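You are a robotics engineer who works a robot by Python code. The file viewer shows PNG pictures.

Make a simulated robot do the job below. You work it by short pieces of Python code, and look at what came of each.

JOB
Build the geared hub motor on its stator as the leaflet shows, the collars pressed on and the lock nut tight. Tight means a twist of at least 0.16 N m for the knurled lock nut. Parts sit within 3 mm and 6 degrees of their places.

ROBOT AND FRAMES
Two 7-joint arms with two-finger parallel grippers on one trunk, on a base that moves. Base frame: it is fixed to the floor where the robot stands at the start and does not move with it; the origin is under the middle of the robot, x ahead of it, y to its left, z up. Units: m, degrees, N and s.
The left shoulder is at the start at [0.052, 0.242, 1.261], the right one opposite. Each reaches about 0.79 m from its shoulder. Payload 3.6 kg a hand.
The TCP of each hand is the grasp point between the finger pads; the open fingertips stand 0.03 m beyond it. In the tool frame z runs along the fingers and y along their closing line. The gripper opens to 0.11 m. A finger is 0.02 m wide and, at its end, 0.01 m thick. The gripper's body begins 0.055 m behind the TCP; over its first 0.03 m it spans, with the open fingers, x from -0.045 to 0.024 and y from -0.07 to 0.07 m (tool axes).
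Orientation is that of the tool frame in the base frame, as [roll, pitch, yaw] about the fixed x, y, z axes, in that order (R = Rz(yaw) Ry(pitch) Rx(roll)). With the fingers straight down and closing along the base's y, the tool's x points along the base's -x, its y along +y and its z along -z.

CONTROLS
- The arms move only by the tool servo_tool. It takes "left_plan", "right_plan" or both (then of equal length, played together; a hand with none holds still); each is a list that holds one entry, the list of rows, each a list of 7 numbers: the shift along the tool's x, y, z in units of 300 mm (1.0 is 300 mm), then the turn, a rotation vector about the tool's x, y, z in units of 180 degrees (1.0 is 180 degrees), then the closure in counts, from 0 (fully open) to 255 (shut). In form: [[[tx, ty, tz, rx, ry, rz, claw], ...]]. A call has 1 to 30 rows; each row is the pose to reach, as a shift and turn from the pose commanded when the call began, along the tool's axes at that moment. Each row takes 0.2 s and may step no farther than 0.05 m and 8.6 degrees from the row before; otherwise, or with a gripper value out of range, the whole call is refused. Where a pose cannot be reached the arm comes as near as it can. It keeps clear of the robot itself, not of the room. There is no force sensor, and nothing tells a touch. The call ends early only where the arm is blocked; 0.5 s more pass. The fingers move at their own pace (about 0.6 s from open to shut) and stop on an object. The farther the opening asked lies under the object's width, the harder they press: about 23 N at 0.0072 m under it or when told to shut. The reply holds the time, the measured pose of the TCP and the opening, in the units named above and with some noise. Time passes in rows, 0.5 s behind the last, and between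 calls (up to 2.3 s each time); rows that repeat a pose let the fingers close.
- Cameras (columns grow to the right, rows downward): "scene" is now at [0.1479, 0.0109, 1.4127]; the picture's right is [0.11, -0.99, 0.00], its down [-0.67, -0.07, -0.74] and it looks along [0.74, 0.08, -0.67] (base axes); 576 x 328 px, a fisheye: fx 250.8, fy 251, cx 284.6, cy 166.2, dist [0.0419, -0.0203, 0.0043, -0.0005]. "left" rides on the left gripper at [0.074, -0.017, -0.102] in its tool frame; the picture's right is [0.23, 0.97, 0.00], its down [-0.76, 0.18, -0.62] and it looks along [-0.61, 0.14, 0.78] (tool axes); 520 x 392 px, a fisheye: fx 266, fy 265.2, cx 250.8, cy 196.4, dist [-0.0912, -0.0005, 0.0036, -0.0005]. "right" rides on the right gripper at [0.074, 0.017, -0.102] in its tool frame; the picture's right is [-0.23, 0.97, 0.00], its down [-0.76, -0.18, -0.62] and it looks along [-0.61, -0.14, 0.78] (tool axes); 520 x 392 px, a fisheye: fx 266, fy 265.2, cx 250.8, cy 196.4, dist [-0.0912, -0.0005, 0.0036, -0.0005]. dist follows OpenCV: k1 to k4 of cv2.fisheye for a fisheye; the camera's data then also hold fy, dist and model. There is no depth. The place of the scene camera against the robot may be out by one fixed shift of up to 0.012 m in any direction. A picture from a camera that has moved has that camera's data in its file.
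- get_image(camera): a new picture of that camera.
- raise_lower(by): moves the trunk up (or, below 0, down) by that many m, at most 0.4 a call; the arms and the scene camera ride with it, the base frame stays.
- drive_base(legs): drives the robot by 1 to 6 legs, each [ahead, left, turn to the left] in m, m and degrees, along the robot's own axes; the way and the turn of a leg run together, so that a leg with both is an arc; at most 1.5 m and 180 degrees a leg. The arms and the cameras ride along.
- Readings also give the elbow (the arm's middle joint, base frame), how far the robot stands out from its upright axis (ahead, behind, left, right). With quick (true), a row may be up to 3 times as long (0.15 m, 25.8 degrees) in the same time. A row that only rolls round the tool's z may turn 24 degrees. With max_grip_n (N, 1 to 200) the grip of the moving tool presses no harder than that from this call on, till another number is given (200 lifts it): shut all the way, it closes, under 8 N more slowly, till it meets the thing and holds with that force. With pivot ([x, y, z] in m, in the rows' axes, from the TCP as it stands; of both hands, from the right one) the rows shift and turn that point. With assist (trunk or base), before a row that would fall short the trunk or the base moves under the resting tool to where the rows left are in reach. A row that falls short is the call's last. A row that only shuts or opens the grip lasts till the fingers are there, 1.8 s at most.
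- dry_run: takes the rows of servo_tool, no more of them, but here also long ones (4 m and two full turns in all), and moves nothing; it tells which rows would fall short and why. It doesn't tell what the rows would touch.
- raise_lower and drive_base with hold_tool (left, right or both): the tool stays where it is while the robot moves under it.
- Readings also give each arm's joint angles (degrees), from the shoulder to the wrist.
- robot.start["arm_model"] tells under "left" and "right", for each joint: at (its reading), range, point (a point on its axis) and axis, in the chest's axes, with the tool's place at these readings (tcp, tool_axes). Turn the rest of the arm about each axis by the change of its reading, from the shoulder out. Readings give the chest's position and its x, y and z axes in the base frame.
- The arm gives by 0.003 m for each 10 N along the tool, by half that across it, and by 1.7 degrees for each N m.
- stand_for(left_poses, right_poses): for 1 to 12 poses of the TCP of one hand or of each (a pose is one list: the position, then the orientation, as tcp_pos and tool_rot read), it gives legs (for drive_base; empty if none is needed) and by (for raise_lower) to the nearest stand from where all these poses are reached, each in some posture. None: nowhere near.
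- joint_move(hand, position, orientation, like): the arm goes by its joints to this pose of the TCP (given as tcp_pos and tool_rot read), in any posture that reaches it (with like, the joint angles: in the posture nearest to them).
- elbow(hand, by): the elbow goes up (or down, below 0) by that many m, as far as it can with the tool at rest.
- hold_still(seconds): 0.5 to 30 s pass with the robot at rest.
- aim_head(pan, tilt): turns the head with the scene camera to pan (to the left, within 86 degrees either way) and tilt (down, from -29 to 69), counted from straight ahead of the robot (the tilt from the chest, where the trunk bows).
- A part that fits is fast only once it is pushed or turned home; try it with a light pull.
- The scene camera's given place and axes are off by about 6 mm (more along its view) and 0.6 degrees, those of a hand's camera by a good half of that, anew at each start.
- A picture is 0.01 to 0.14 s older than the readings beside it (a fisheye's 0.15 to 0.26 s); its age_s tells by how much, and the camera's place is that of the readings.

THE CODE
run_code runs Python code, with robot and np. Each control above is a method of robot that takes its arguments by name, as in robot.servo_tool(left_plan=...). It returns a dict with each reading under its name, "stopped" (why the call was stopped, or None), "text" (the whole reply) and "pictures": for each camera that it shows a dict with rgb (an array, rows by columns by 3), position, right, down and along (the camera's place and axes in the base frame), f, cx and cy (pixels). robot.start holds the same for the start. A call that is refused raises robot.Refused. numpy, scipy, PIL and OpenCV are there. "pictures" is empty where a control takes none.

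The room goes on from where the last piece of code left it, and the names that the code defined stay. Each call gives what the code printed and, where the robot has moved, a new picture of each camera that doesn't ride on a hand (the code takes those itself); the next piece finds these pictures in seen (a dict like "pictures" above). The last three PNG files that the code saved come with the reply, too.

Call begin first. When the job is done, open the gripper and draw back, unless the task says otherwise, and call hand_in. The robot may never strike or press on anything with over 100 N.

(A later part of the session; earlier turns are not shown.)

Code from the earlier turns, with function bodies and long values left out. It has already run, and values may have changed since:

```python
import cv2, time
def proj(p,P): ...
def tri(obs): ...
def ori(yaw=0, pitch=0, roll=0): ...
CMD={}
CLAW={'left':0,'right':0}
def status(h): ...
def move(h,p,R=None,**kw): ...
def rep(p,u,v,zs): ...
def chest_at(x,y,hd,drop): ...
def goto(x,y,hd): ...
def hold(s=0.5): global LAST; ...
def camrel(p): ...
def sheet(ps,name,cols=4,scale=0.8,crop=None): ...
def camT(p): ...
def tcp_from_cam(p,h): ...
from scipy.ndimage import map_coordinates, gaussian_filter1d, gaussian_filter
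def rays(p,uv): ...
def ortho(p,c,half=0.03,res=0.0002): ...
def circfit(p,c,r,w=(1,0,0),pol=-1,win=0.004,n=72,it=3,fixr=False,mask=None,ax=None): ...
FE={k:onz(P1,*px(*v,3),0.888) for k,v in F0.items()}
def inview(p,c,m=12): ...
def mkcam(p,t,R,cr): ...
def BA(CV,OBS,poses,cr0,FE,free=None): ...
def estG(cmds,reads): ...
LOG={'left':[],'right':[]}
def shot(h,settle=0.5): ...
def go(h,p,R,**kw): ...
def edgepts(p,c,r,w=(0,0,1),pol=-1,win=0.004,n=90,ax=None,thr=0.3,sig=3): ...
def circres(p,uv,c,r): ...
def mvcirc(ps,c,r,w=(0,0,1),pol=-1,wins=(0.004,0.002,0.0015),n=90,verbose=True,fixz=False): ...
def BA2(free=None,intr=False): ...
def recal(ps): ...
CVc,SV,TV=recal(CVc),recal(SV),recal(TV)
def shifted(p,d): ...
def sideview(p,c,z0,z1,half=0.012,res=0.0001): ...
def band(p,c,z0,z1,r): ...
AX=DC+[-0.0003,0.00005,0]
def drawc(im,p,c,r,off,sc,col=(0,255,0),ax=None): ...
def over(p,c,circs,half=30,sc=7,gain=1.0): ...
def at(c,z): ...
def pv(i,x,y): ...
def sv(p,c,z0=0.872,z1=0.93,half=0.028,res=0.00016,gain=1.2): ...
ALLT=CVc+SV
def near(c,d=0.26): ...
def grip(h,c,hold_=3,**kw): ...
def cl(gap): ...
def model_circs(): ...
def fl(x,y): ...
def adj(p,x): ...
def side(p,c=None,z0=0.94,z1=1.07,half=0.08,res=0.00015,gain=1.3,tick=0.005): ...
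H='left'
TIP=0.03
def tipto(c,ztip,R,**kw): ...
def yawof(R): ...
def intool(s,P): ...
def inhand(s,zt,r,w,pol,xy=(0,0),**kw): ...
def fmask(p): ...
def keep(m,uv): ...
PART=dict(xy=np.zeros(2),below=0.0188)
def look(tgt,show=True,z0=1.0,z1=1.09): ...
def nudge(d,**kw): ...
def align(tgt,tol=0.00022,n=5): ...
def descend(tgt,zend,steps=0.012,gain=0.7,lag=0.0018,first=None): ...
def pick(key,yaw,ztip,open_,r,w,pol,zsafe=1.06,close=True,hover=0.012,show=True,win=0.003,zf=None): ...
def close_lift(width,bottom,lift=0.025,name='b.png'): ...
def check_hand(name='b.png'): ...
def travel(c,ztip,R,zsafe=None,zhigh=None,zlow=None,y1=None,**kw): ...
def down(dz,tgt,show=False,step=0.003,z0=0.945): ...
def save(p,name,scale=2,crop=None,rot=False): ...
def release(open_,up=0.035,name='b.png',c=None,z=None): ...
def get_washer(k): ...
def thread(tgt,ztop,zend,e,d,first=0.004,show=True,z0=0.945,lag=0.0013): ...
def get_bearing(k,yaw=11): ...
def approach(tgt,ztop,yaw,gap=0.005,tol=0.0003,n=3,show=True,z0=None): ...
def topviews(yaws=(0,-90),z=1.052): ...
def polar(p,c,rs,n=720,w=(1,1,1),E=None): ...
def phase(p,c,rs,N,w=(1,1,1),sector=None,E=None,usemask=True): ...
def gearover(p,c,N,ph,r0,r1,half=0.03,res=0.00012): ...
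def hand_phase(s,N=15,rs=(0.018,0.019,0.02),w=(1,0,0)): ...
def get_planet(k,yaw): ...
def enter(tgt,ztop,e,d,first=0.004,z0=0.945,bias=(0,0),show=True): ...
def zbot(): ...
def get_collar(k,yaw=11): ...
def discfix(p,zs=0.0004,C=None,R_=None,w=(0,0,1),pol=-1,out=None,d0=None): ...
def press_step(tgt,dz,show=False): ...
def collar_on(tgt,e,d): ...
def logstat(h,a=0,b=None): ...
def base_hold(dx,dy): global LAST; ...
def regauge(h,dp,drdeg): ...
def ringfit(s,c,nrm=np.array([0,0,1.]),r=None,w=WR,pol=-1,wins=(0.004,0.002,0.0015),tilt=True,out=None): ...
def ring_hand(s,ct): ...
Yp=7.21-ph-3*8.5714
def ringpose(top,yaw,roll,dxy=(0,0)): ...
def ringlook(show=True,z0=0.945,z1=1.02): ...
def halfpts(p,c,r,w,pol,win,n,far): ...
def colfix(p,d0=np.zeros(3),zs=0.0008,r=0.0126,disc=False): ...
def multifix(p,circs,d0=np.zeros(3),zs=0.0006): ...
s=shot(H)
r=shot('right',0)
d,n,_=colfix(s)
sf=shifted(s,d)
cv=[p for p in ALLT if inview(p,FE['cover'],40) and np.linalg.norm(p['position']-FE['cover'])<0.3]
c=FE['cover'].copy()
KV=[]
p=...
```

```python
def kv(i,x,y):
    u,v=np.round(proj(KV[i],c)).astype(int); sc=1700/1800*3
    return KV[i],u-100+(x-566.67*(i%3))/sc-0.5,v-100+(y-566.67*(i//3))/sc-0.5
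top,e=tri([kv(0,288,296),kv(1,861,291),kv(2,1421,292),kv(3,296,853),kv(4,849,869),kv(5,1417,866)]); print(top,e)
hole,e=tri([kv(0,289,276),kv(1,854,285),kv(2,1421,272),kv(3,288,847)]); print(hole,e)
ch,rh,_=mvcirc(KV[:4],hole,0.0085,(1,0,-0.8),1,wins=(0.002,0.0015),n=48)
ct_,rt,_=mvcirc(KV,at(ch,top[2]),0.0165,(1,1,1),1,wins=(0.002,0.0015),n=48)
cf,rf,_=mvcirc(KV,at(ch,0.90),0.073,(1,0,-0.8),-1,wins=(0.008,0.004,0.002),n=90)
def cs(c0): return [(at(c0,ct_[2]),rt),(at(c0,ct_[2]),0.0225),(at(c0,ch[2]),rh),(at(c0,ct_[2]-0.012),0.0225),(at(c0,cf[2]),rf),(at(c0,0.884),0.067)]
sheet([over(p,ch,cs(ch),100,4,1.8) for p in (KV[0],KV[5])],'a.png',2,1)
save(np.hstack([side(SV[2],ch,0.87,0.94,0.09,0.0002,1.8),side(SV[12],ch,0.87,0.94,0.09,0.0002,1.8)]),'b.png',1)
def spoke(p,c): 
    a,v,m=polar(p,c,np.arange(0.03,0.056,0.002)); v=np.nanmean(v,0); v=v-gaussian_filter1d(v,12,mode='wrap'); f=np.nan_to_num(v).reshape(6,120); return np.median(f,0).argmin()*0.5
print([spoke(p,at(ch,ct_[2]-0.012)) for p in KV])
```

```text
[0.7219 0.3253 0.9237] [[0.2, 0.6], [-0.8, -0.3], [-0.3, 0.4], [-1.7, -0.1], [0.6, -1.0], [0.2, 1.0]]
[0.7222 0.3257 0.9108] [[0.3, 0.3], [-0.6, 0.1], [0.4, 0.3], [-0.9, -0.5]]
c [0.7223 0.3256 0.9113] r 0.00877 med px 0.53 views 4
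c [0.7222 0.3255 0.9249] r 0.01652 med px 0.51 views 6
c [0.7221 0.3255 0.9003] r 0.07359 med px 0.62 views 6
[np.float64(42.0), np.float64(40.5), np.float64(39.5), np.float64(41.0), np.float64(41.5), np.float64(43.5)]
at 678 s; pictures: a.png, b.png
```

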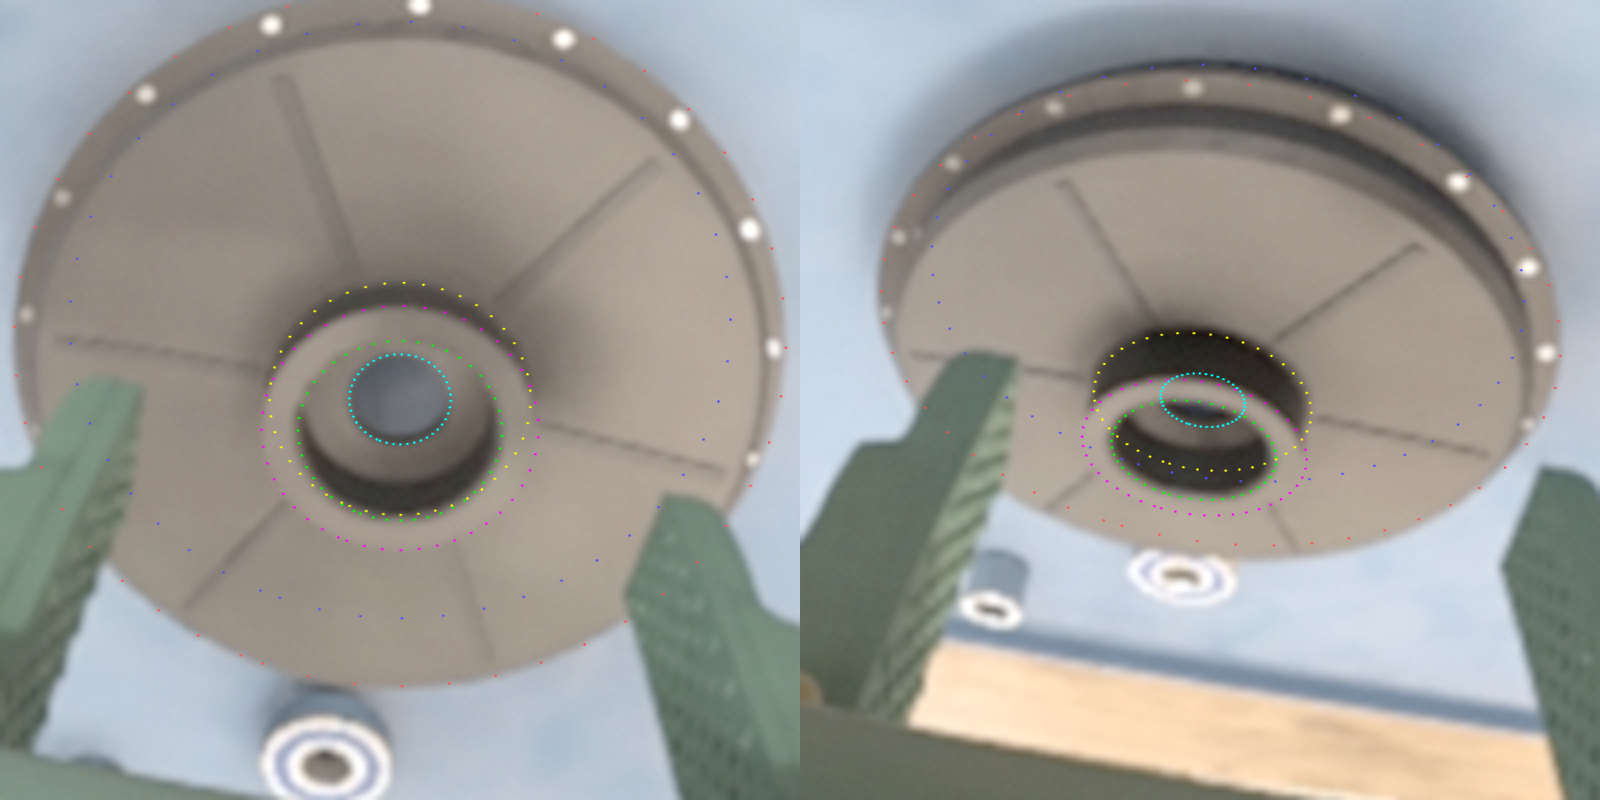

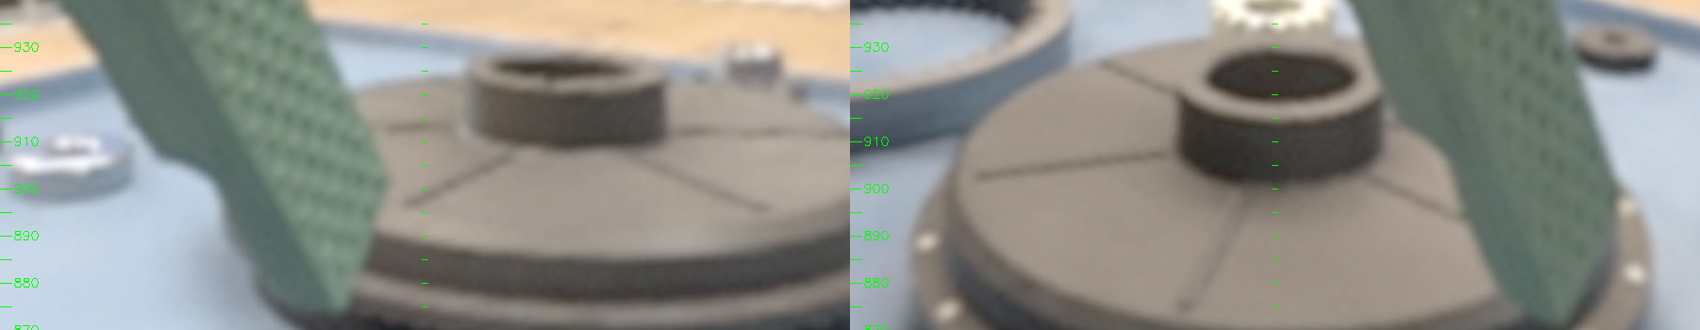

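```python
early=[p for p in CVc+SV if inview(p,ch,30)]
sheet([over(p,ch,[(ct_,rt),(ch,rh)],40,3,1.8) for p in early],'a.png',7,1)
print([i for i,p in enumerate(CVc+SV) if inview(p,ch,30)], SV[2]['position'])
```

```text
[0, 3, 4, 5, 6, 7, 9, 10, 11, 12, 13, 14, 15, 16, 17, 19, 21, 22, 26, 27, 28] [0.5428 0.5105 0.9782]
at 678 s; pictures: a.png
```

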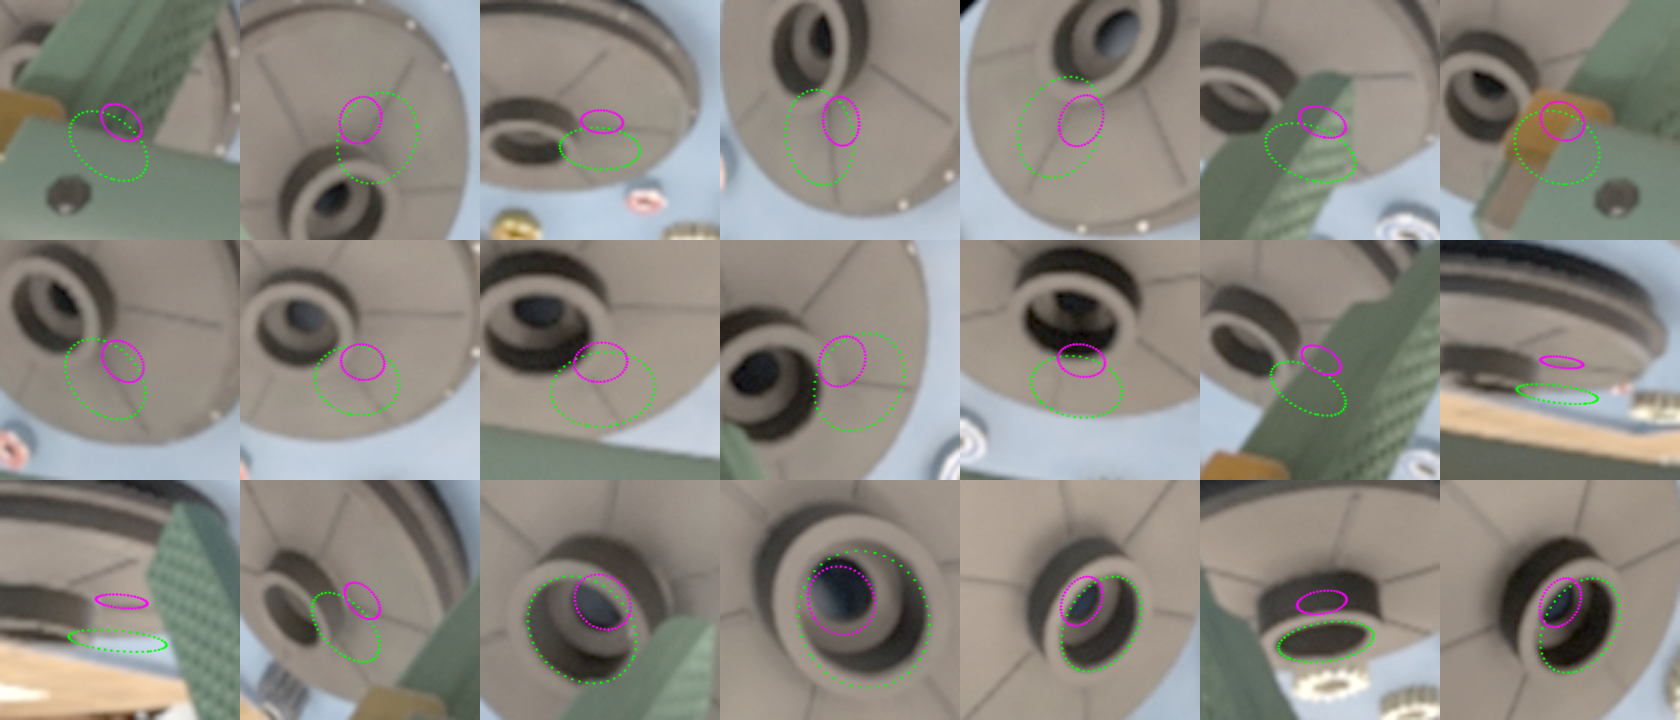

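```python
FE['cover']=at(ch,0.9245); move(H,at(ch,0.99),ori(-19),verbose=False)
WH=(1,0,-0.8)
s=pick('cover',-19,0.9137,0.057,0.0087,WH,1,zf=0.9113,hover=0.010)
```

```text
see [ 0.33 -0.4  53.2 ] 8.72 0.93
see [ 0.18 -0.46 46.2 ] 8.86 0.82
see [ 0.38  0.43 32.4 ] 9.0 0.79 gap 0.0572
at 684 s; pictures: scene, a.png
```

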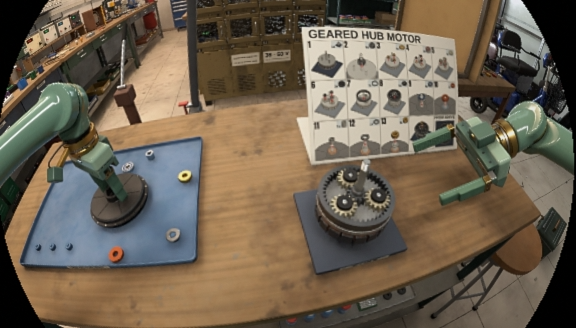

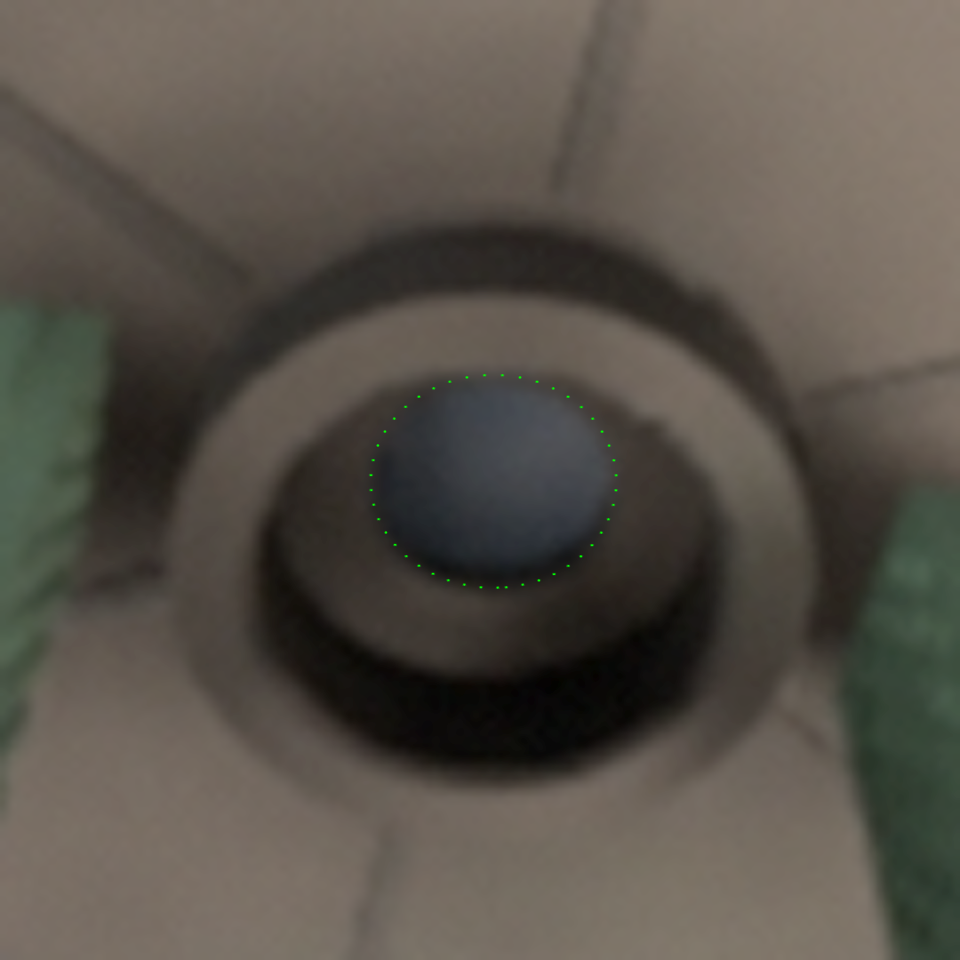

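```python
PART.update(zt=PART['zt']-0.0132,r=0.0165,w=(1,1,1),pol=1)
s0=shot(H); f=inhand(s0,PART['zt'],0.0165,(1,1,1),1,win=0.002); print(f['t']*1000,f['r'],f['inl'])
s,f=close_lift(0.045,0.8845,lift=0.03,name=None); print(status(H))
t,R=s['cmd']; cc=t+R.apply([*PART['xy'],PART['zt']])
cfl,E,n=ringfit(s,cc-[0,0,0.0242],r=0.0736,w=WH); print('flange',intool(s,cfl)*1000,np.degrees(E[:2,2]),n)
cfl0,E0,n=ringfit(s0,cc-[0,0,0.0542],r=0.0736,w=WH); print('flange before',intool(s0,cfl0)*1000,np.degrees(E0[:2,2]),n)
save(over(s,cc,[(cc,0.0165),(cc,0.0225),(cc-[0,0,0.0132],0.0087),(cc-[0,0,0.0242],0.0736)],135,4,1.6),'a.png',1)
```

```text
[-0.7531  0.7265 19.2   ] 0.01677887034216411 0.7222222222222222
gap 0.0438
in hand [-1.1   0.75 19.2 ] 16.87 0.68 gap 0.0438 below 0.0292
left pos [0.7223 0.3237 0.9724] err(mm) [ 1.  -1.8 -1.3] roterr [-0.  -0.1  0.1] gap 0.0438 J [98.3, 67.5, -79.6, 105.9, 131.8, -120.3, 60.3] t 689.3
flange [-0.1931  0.4403 43.7074] [-1.5276  0.2611] 82
flange before [ 0.1989  0.1258 43.3903] [-1.3269 -0.6707] 88
at 689 s; pictures: scene, a.png
```

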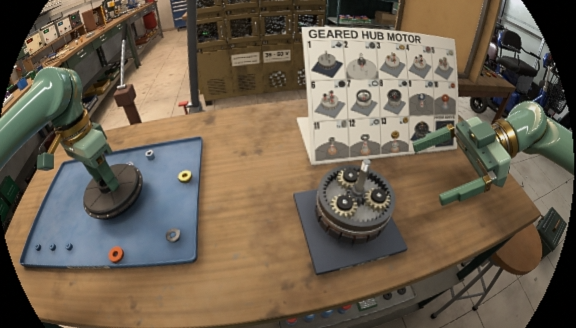

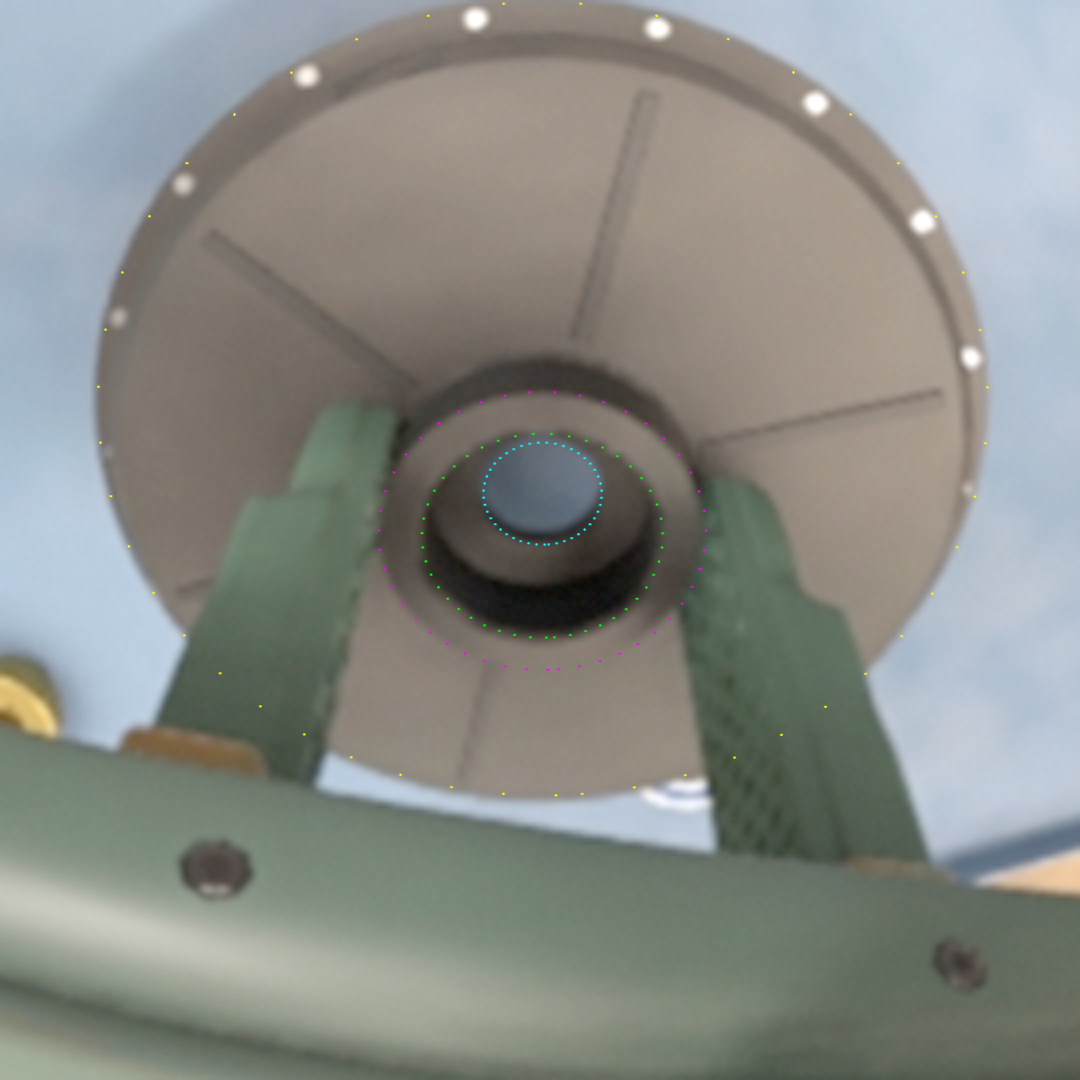

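```python
PART['xy']=np.array([-0.0002,0.00035]); R=ori(-19); o=R.apply([*PART['xy'],0])
travel(AX-o,1.052+PART['below'],R,zhigh=1.118,step=0.025,y1=-19)
nudge([0,0,-0.03],step=0.01)
def coverlook(z0=0.93,z1=1.07):
    s=shot(H); t,R=s['cmd']; cc=t+R.apply([*PART['xy'],PART['zt']]); r=shot('right',0)
    print('cmd bottom',round(zbot(),4),'reading-cmd',((np.mean([s['tcp'][0],s['tcpcam'][0]],0)-t)*1000).round(1))
    save(over(s,cc,[(cc,0.0165),(cc-[0,0,0.0132],0.0087),(at(AX,1.0385),0.005)],45,9,1.8),'a.png',1)
    im=side(r,AX,z0,z1,0.085,0.000125,1.7); save(im,'b.png',1); return s,r
s,r=coverlook()
```

```text
left pos [ 0.6823 -0.1541  1.1113] err(mm) [0.3 0.3 0.1] roterr [-0.  -0.1  0.1] gap 0.0438 J [125.2, -9.3, -86.8, 69.4, 153.2, -120.2, 102.8] t 695.0
cmd bottom 1.022 reading-cmd [-0.  -1.3 -0.1]
at 697 s; pictures: scene, a.png, b.png
```

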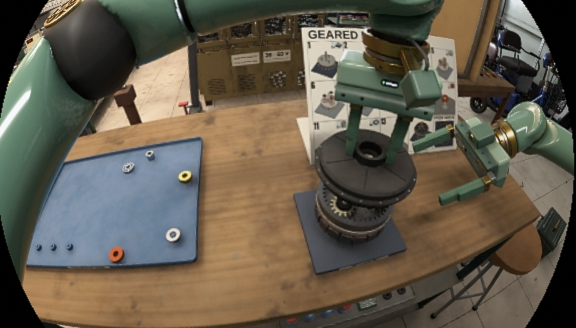

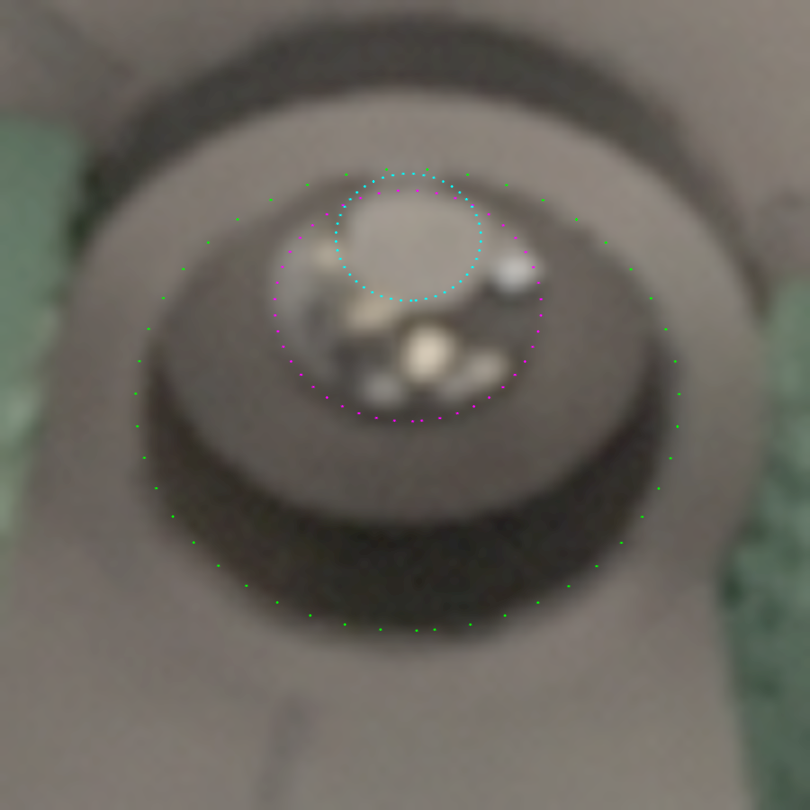

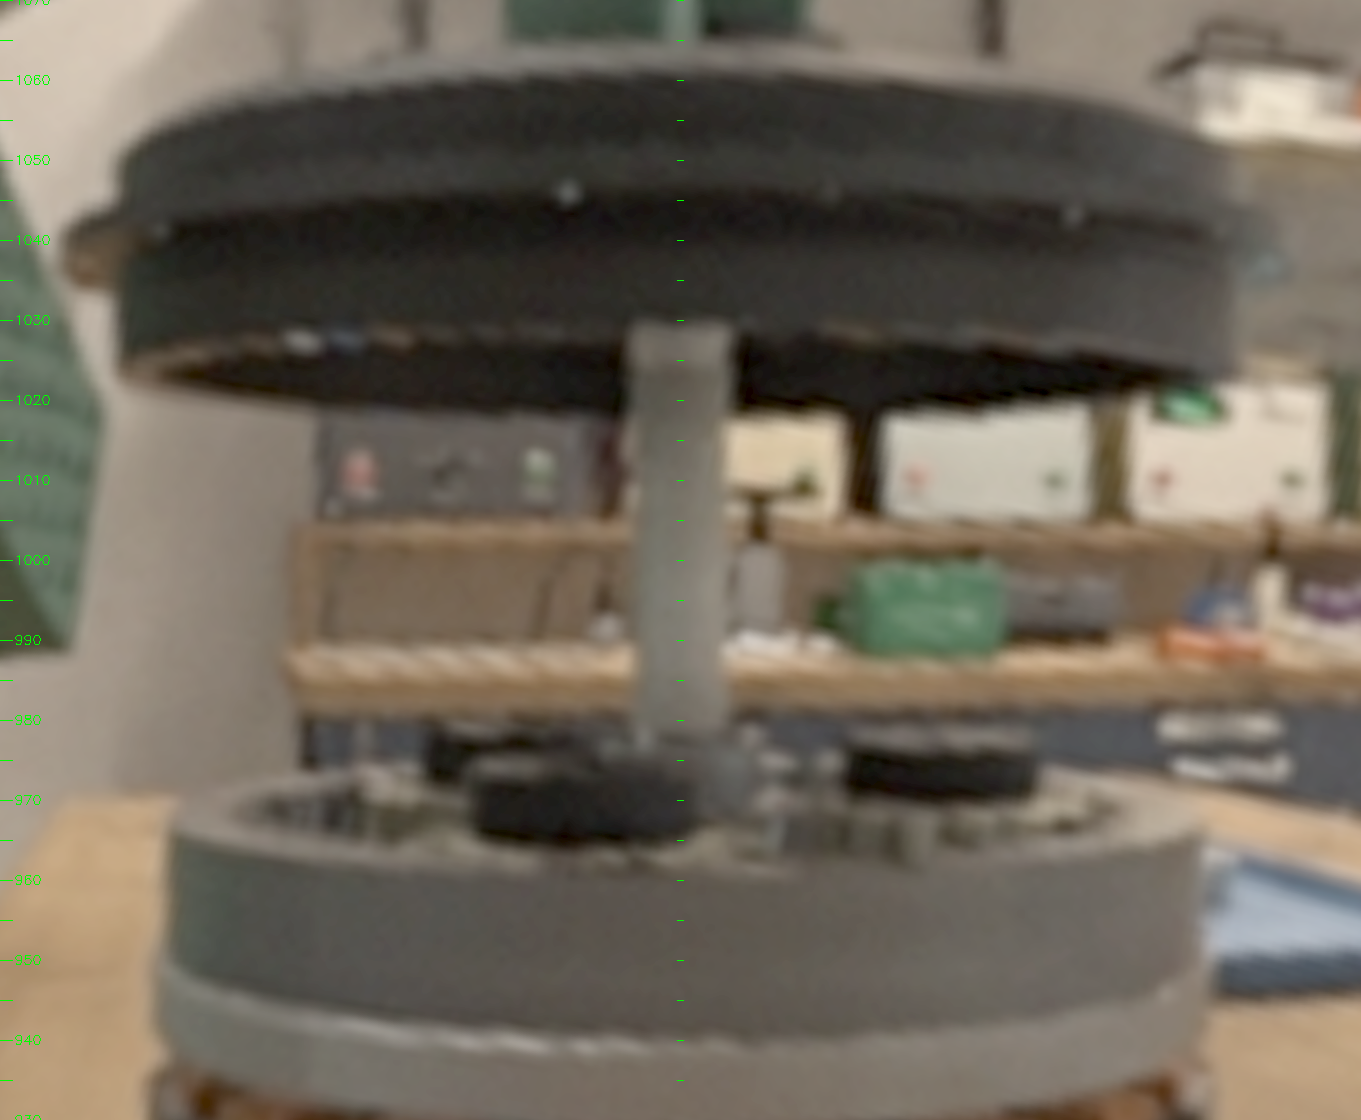

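```python
nudge([0.0007,0,-0.015],step=0.004); nudge([0,0,-(zbot()-0.974)],step=0.008)
s,r=coverlook(0.93,1.03)
t,R=s['cmd']; cc=t+R.apply([*PART['xy'],PART['zt']])
save(over(s,at(AX,1.015),[(cc,0.0165),(cc-[0,0,0.0132],0.0087),(at(AX,1.0385),0.005),(at(AX,1.025),0.006),(at(AX,1.0),0.006)],70,7,1.8),'a.png',1)
```

```text
cmd bottom 0.974 reading-cmd [ 0.2 -1.6 -0. ]
at 700 s; pictures: scene, b.png, a.png
```

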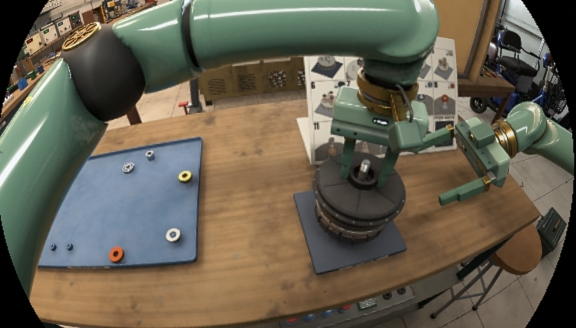

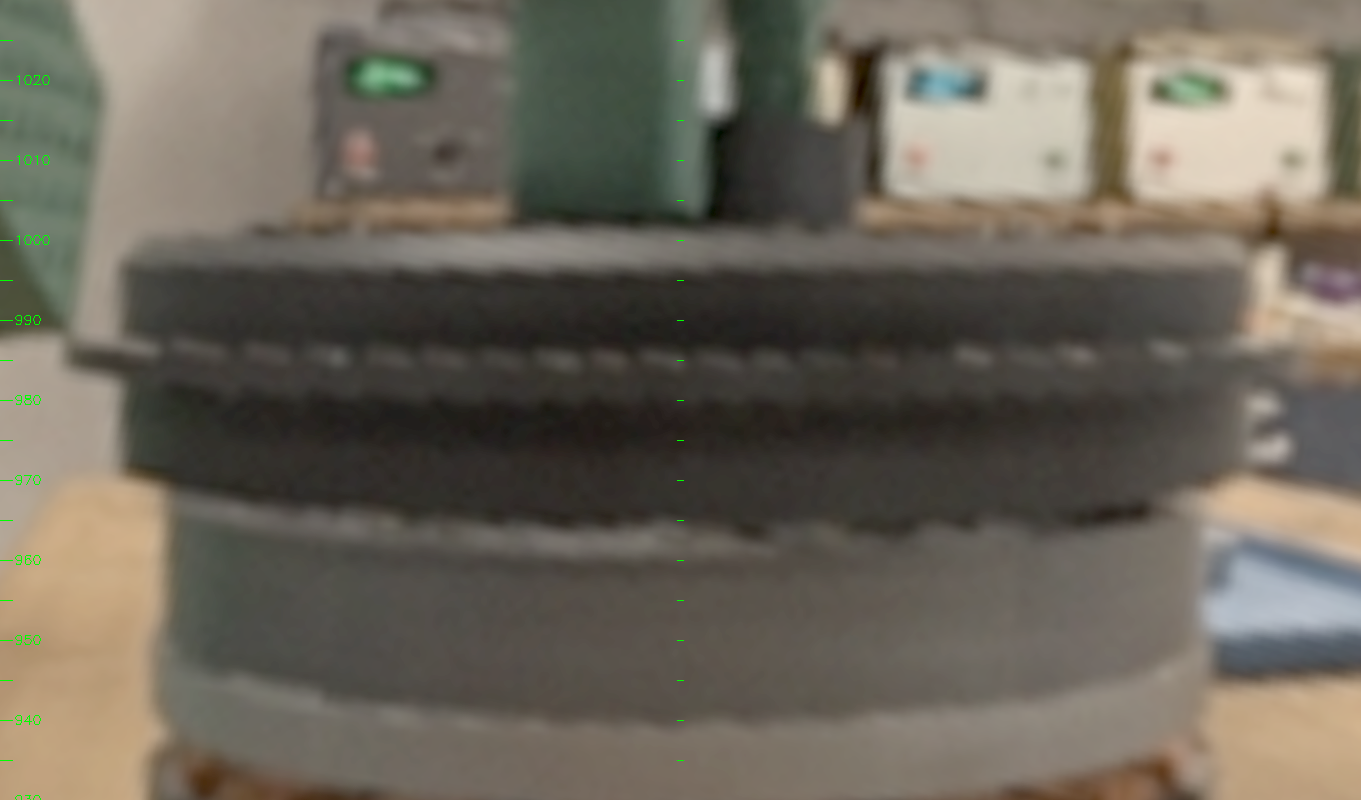

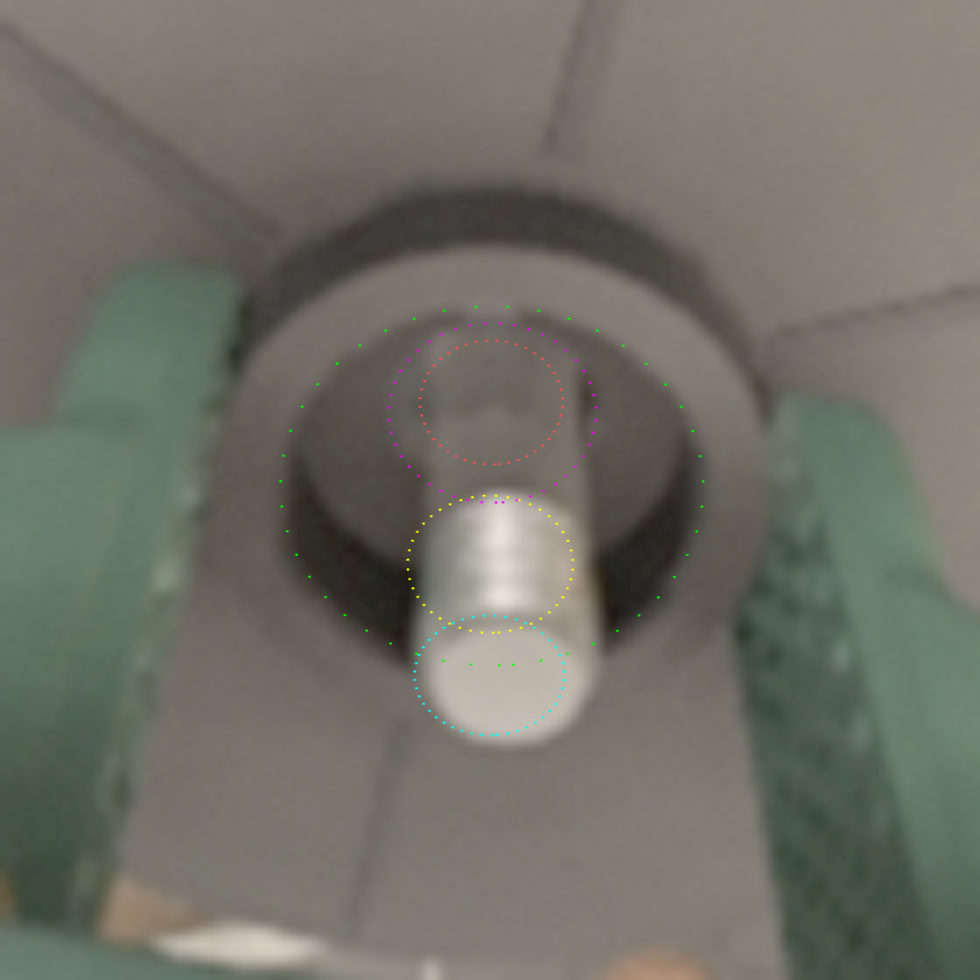

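```python
nudge([0.0001,0.0011,-0.0008]); nudge([0,0,-0.007],step=0.0015)
def coverlook2():
    s,r=coverlook(0.93,1.02); t,R=s['cmd']; cc=t+R.apply([*PART['xy'],PART['zt']])
    save(over(s,at(AX,1.01),[(cc,0.0165),(cc-[0,0,0.0132],0.0087),(at(AX,1.0385),0.005),(at(AX,1.025),0.006)],75,6,1.8),'a.png',1); return s,r
s,r=coverlook2()
```

```text
cmd bottom 0.9662 reading-cmd [-0.5 -1.5 -0.2]
at 702 s; pictures: scene, b.png, a.png
```

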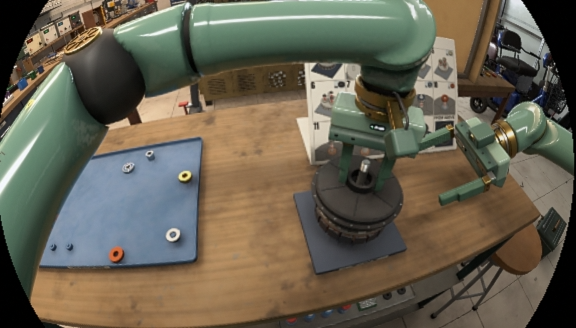

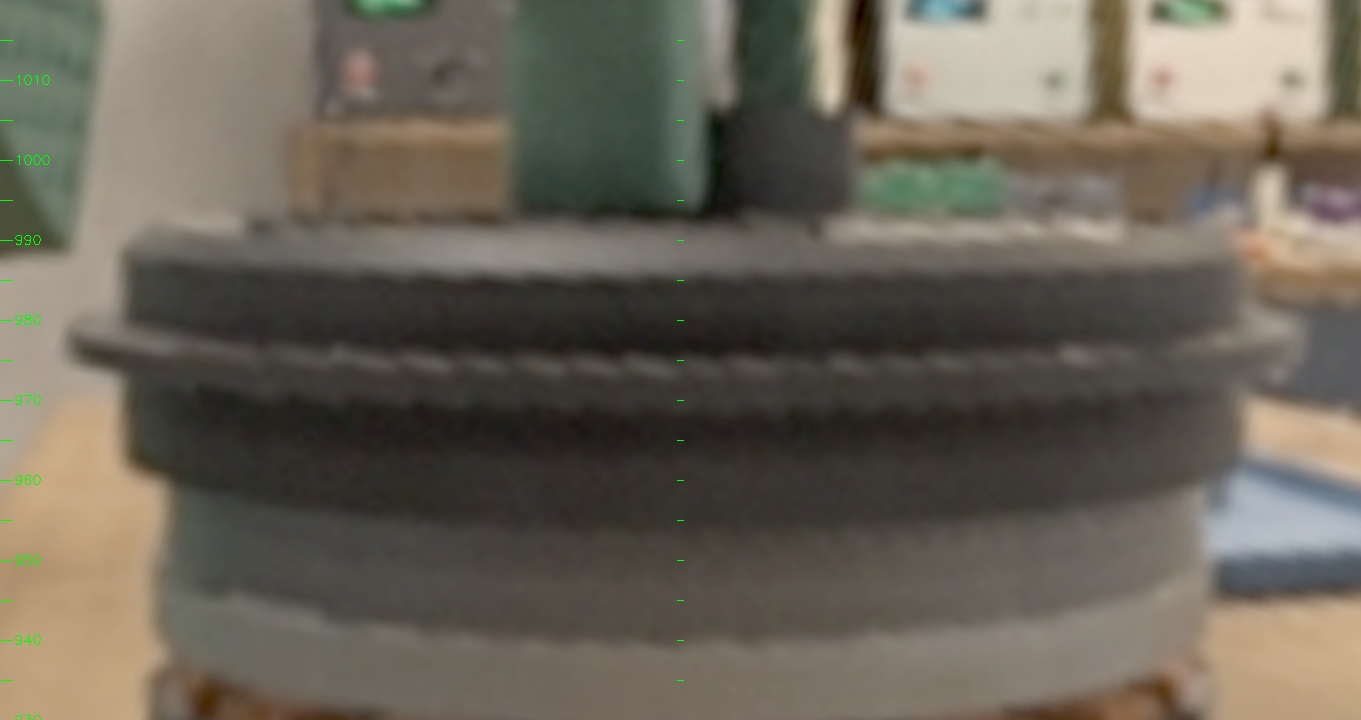

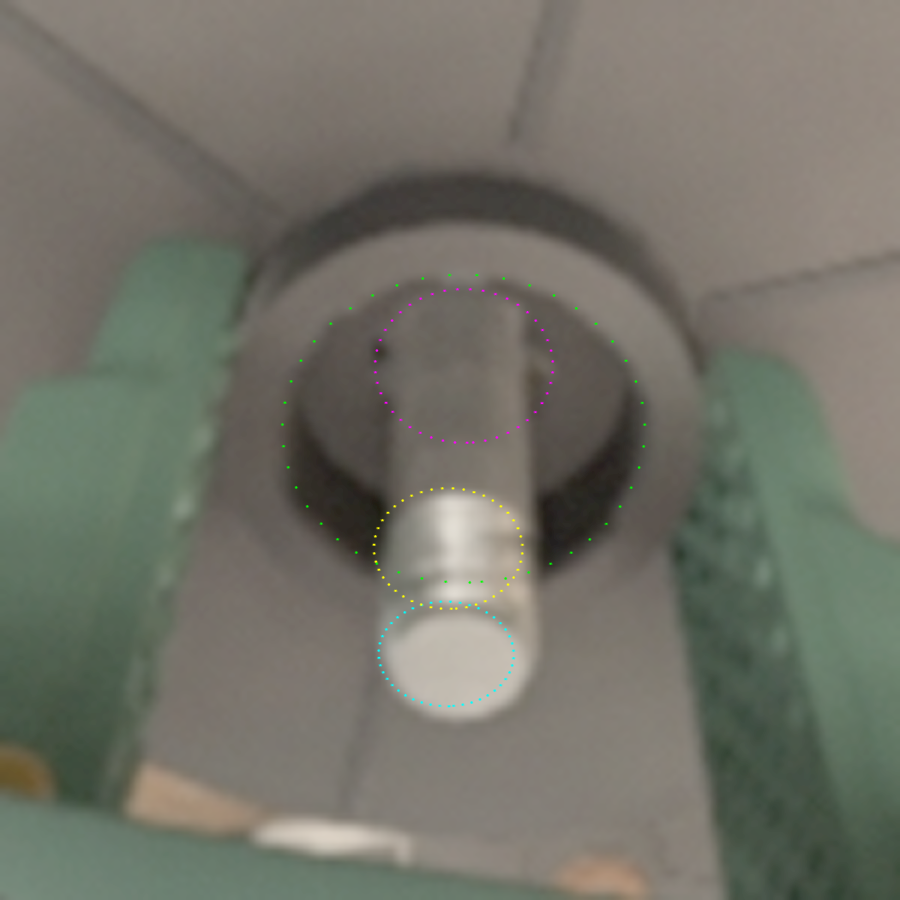

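```python
def sgray(r,c=None,z0=0.93,z1=1.06,half=0.085): return cv2.cvtColor(sideview(r,AX if c is None else c,z0,z1,half,0.000125)[0],cv2.COLOR_RGB2GRAY).astype(np.float32)
def track(r0,r1,xr,zr,rng=(-0.02,0.004)):
    a,b=sgray(r0),sgray(r1); X=lambda x:int((x+0.085)/0.000125); Y=lambda z:int((1.06-z)/0.000125)
    T=a[Y(zr[1]):Y(zr[0]),X(xr[0]):X(xr[1])]; S=b[Y(zr[1]+rng[1]):Y(zr[0]+rng[0]),X(xr[0]-0.003):X(xr[1]+0.003)]
    m=cv2.matchTemplate(S,T,cv2.TM_CCOEFF_NORMED); _,v,_,loc=cv2.minMaxLoc(m)
    return round((loc[0]-(X(xr[0])-X(xr[0]-0.003)))*0.125,2),round((rng[1]-loc[1]*0.000125)*1000,2),round(v,2)
r0=r; zb0=zbot()
for i in range(4):
    nudge([0,0,-0.003],step=0.0015); s=shot(H); r=shot('right',0)
    tl=track(r0,r,(-0.079,-0.066),(0.972,0.984)); dz=(zbot()-zb0)*1000
    print(round(zbot(),4),round(dz,1),tl,track(r0,r,(-0.02,0.02),(0.968,0.99)),'reading',((np.mean([s['tcp'][0],s['tcpcam'][0]],0)-s['cmd'][0])*1000).round(1))
    if tl[1]-dz>2: break
s,r=coverlook2()
```

```text
0.9632 -3.0 (0.0, -3.12, 0.99) (-2.0, -3.75, 0.99) reading [ 0.8 -0.7 -0.9]
0.9602 -6.0 (0.0, -6.75, 0.98) (-1.0, -8.12, 0.99) reading [ 0.  -1.2  0.3]
0.9572 -9.0 (-0.25, -8.75, 0.97) (-3.0, -10.12, 0.99) reading [-0.4 -0.9  0.7]
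0.9542 -12.0 (0.0, -8.75, 0.97) (-3.0, -10.25, 0.99) reading [-0.6 -1.5  3.7]
cmd bottom 0.9542 reading-cmd [-0.6 -1.5  3.7]
at 708 s; pictures: scene, b.png, a.png
```

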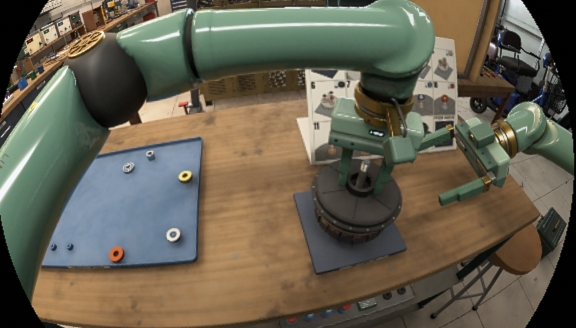

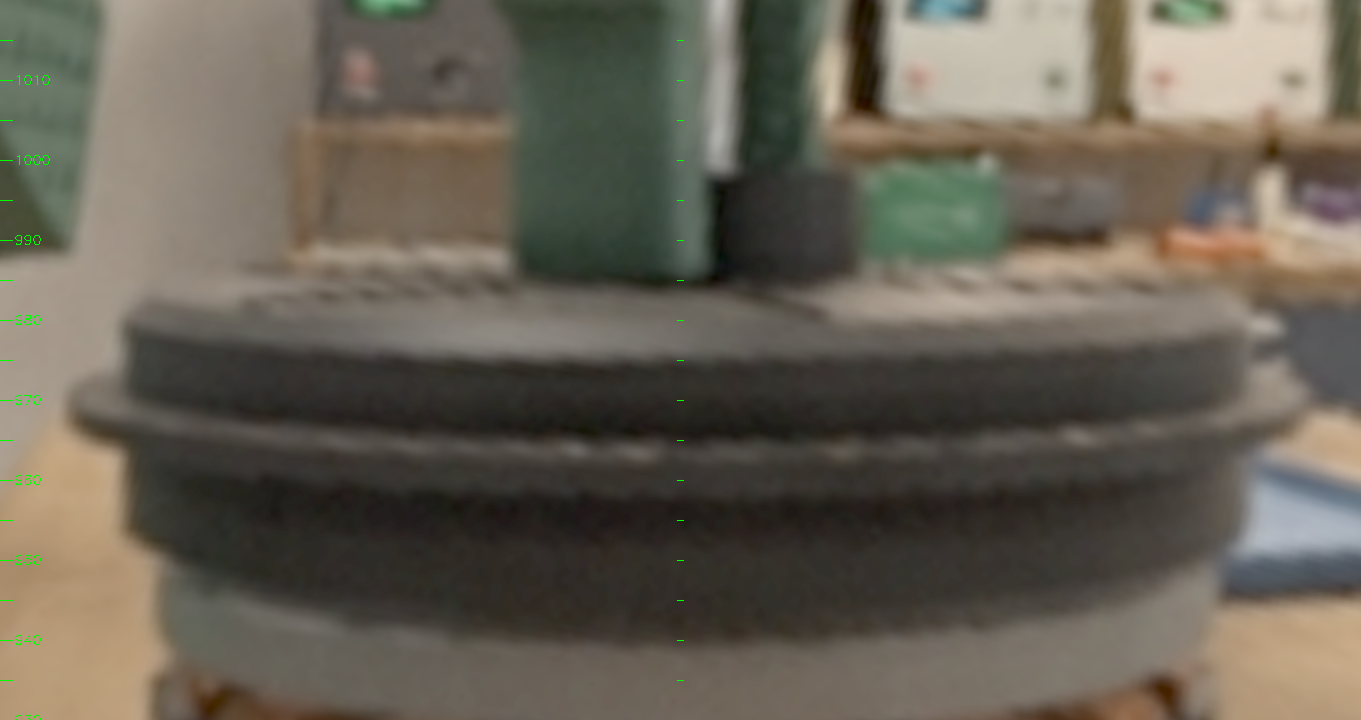

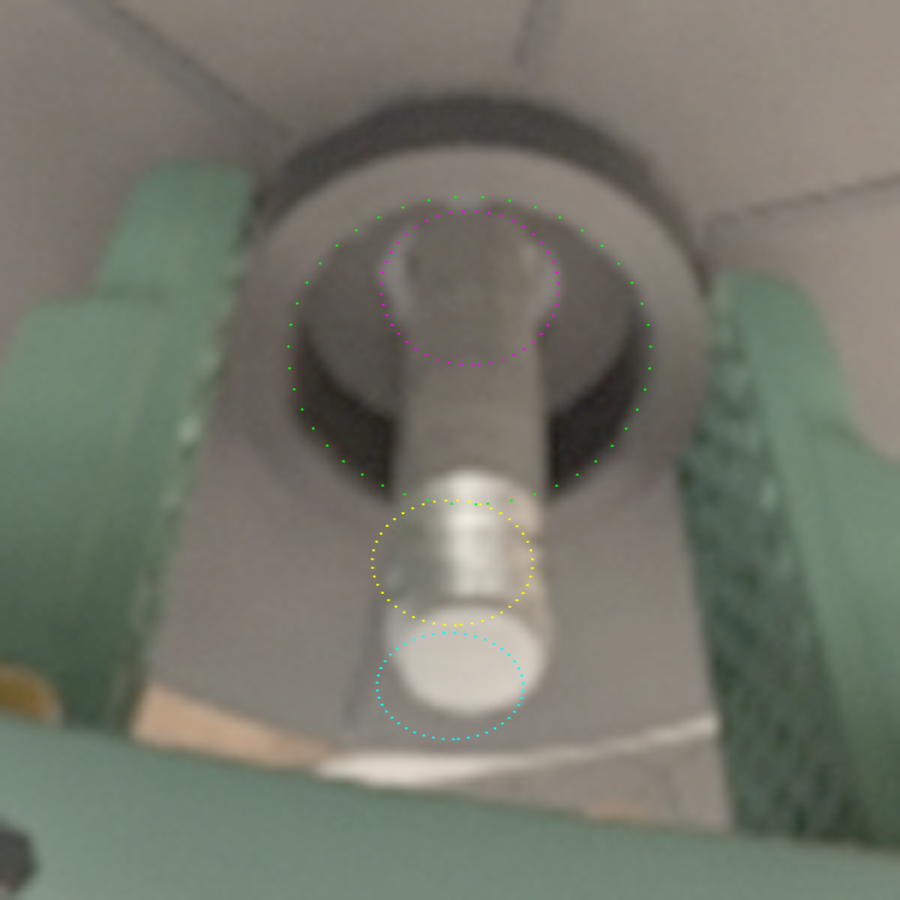

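```python
nudge([0,0,0.0025]); grip(H,cl(0.056),3); nudge([0,0,0.02],step=0.007); nudge([0,0,0.05],step=0.02); PART['below']=0
grip(H,cl(0.07),1,verbose=False); n0=len(LOG[H]); CVV=[]
for y,dx in((-19,-0.03),(-79,-0.03),(-139,-0.03),(41,-0.03),(11,0.0),(-49,0.0)):
    R=ori(y); travel(AX+R.apply([dx,0,0]),1.052,R,verbose=False,y1=y); CVV.append(shot(H))
logstat(H,n0)
BT,rb,_=mvcirc(CVV,at(AX,0.997),0.0165,(1,1,1),1,wins=(0.002,0.0015),n=48)
FL,rfl,_=mvcirc(CVV,at(AX,0.9725),0.0736,(1,1,1),1,wins=(0.004,0.002),n=90)
sheet([over(p,at(AX,1.0),[(BT,rb),(FL,rfl),(at(AX,1.0385),0.005)],115,2.4,1.5) for p in CVV],'a.png',3,1)
r=shot('right',0); save(side(r,AX,0.93,1.05,0.085,0.000125,1.7),'b.png',1)
```

```text
left pos [ 0.6822 -0.1547  1.0152] err(mm) [-0.6 -1.4 -0.7] roterr [-0.  -0.1  0. ] gap 0.0555 J [114.5, -7.7, -90.8, 77.8, 138.4, -109.8, 101.8] t 709.1
6 dp [-0.31 -0.66 -0.35] dr [0.025 0.011 0.027] sd [0.11 0.1  0.14]
c [ 0.6835 -0.1539  0.9986] r 0.017 med px 0.33 views 6
c [ 0.6837 -0.1542  0.972 ] r 0.07452 med px 0.28 views 6
at 728 s; pictures: scene, a.png, b.png
```

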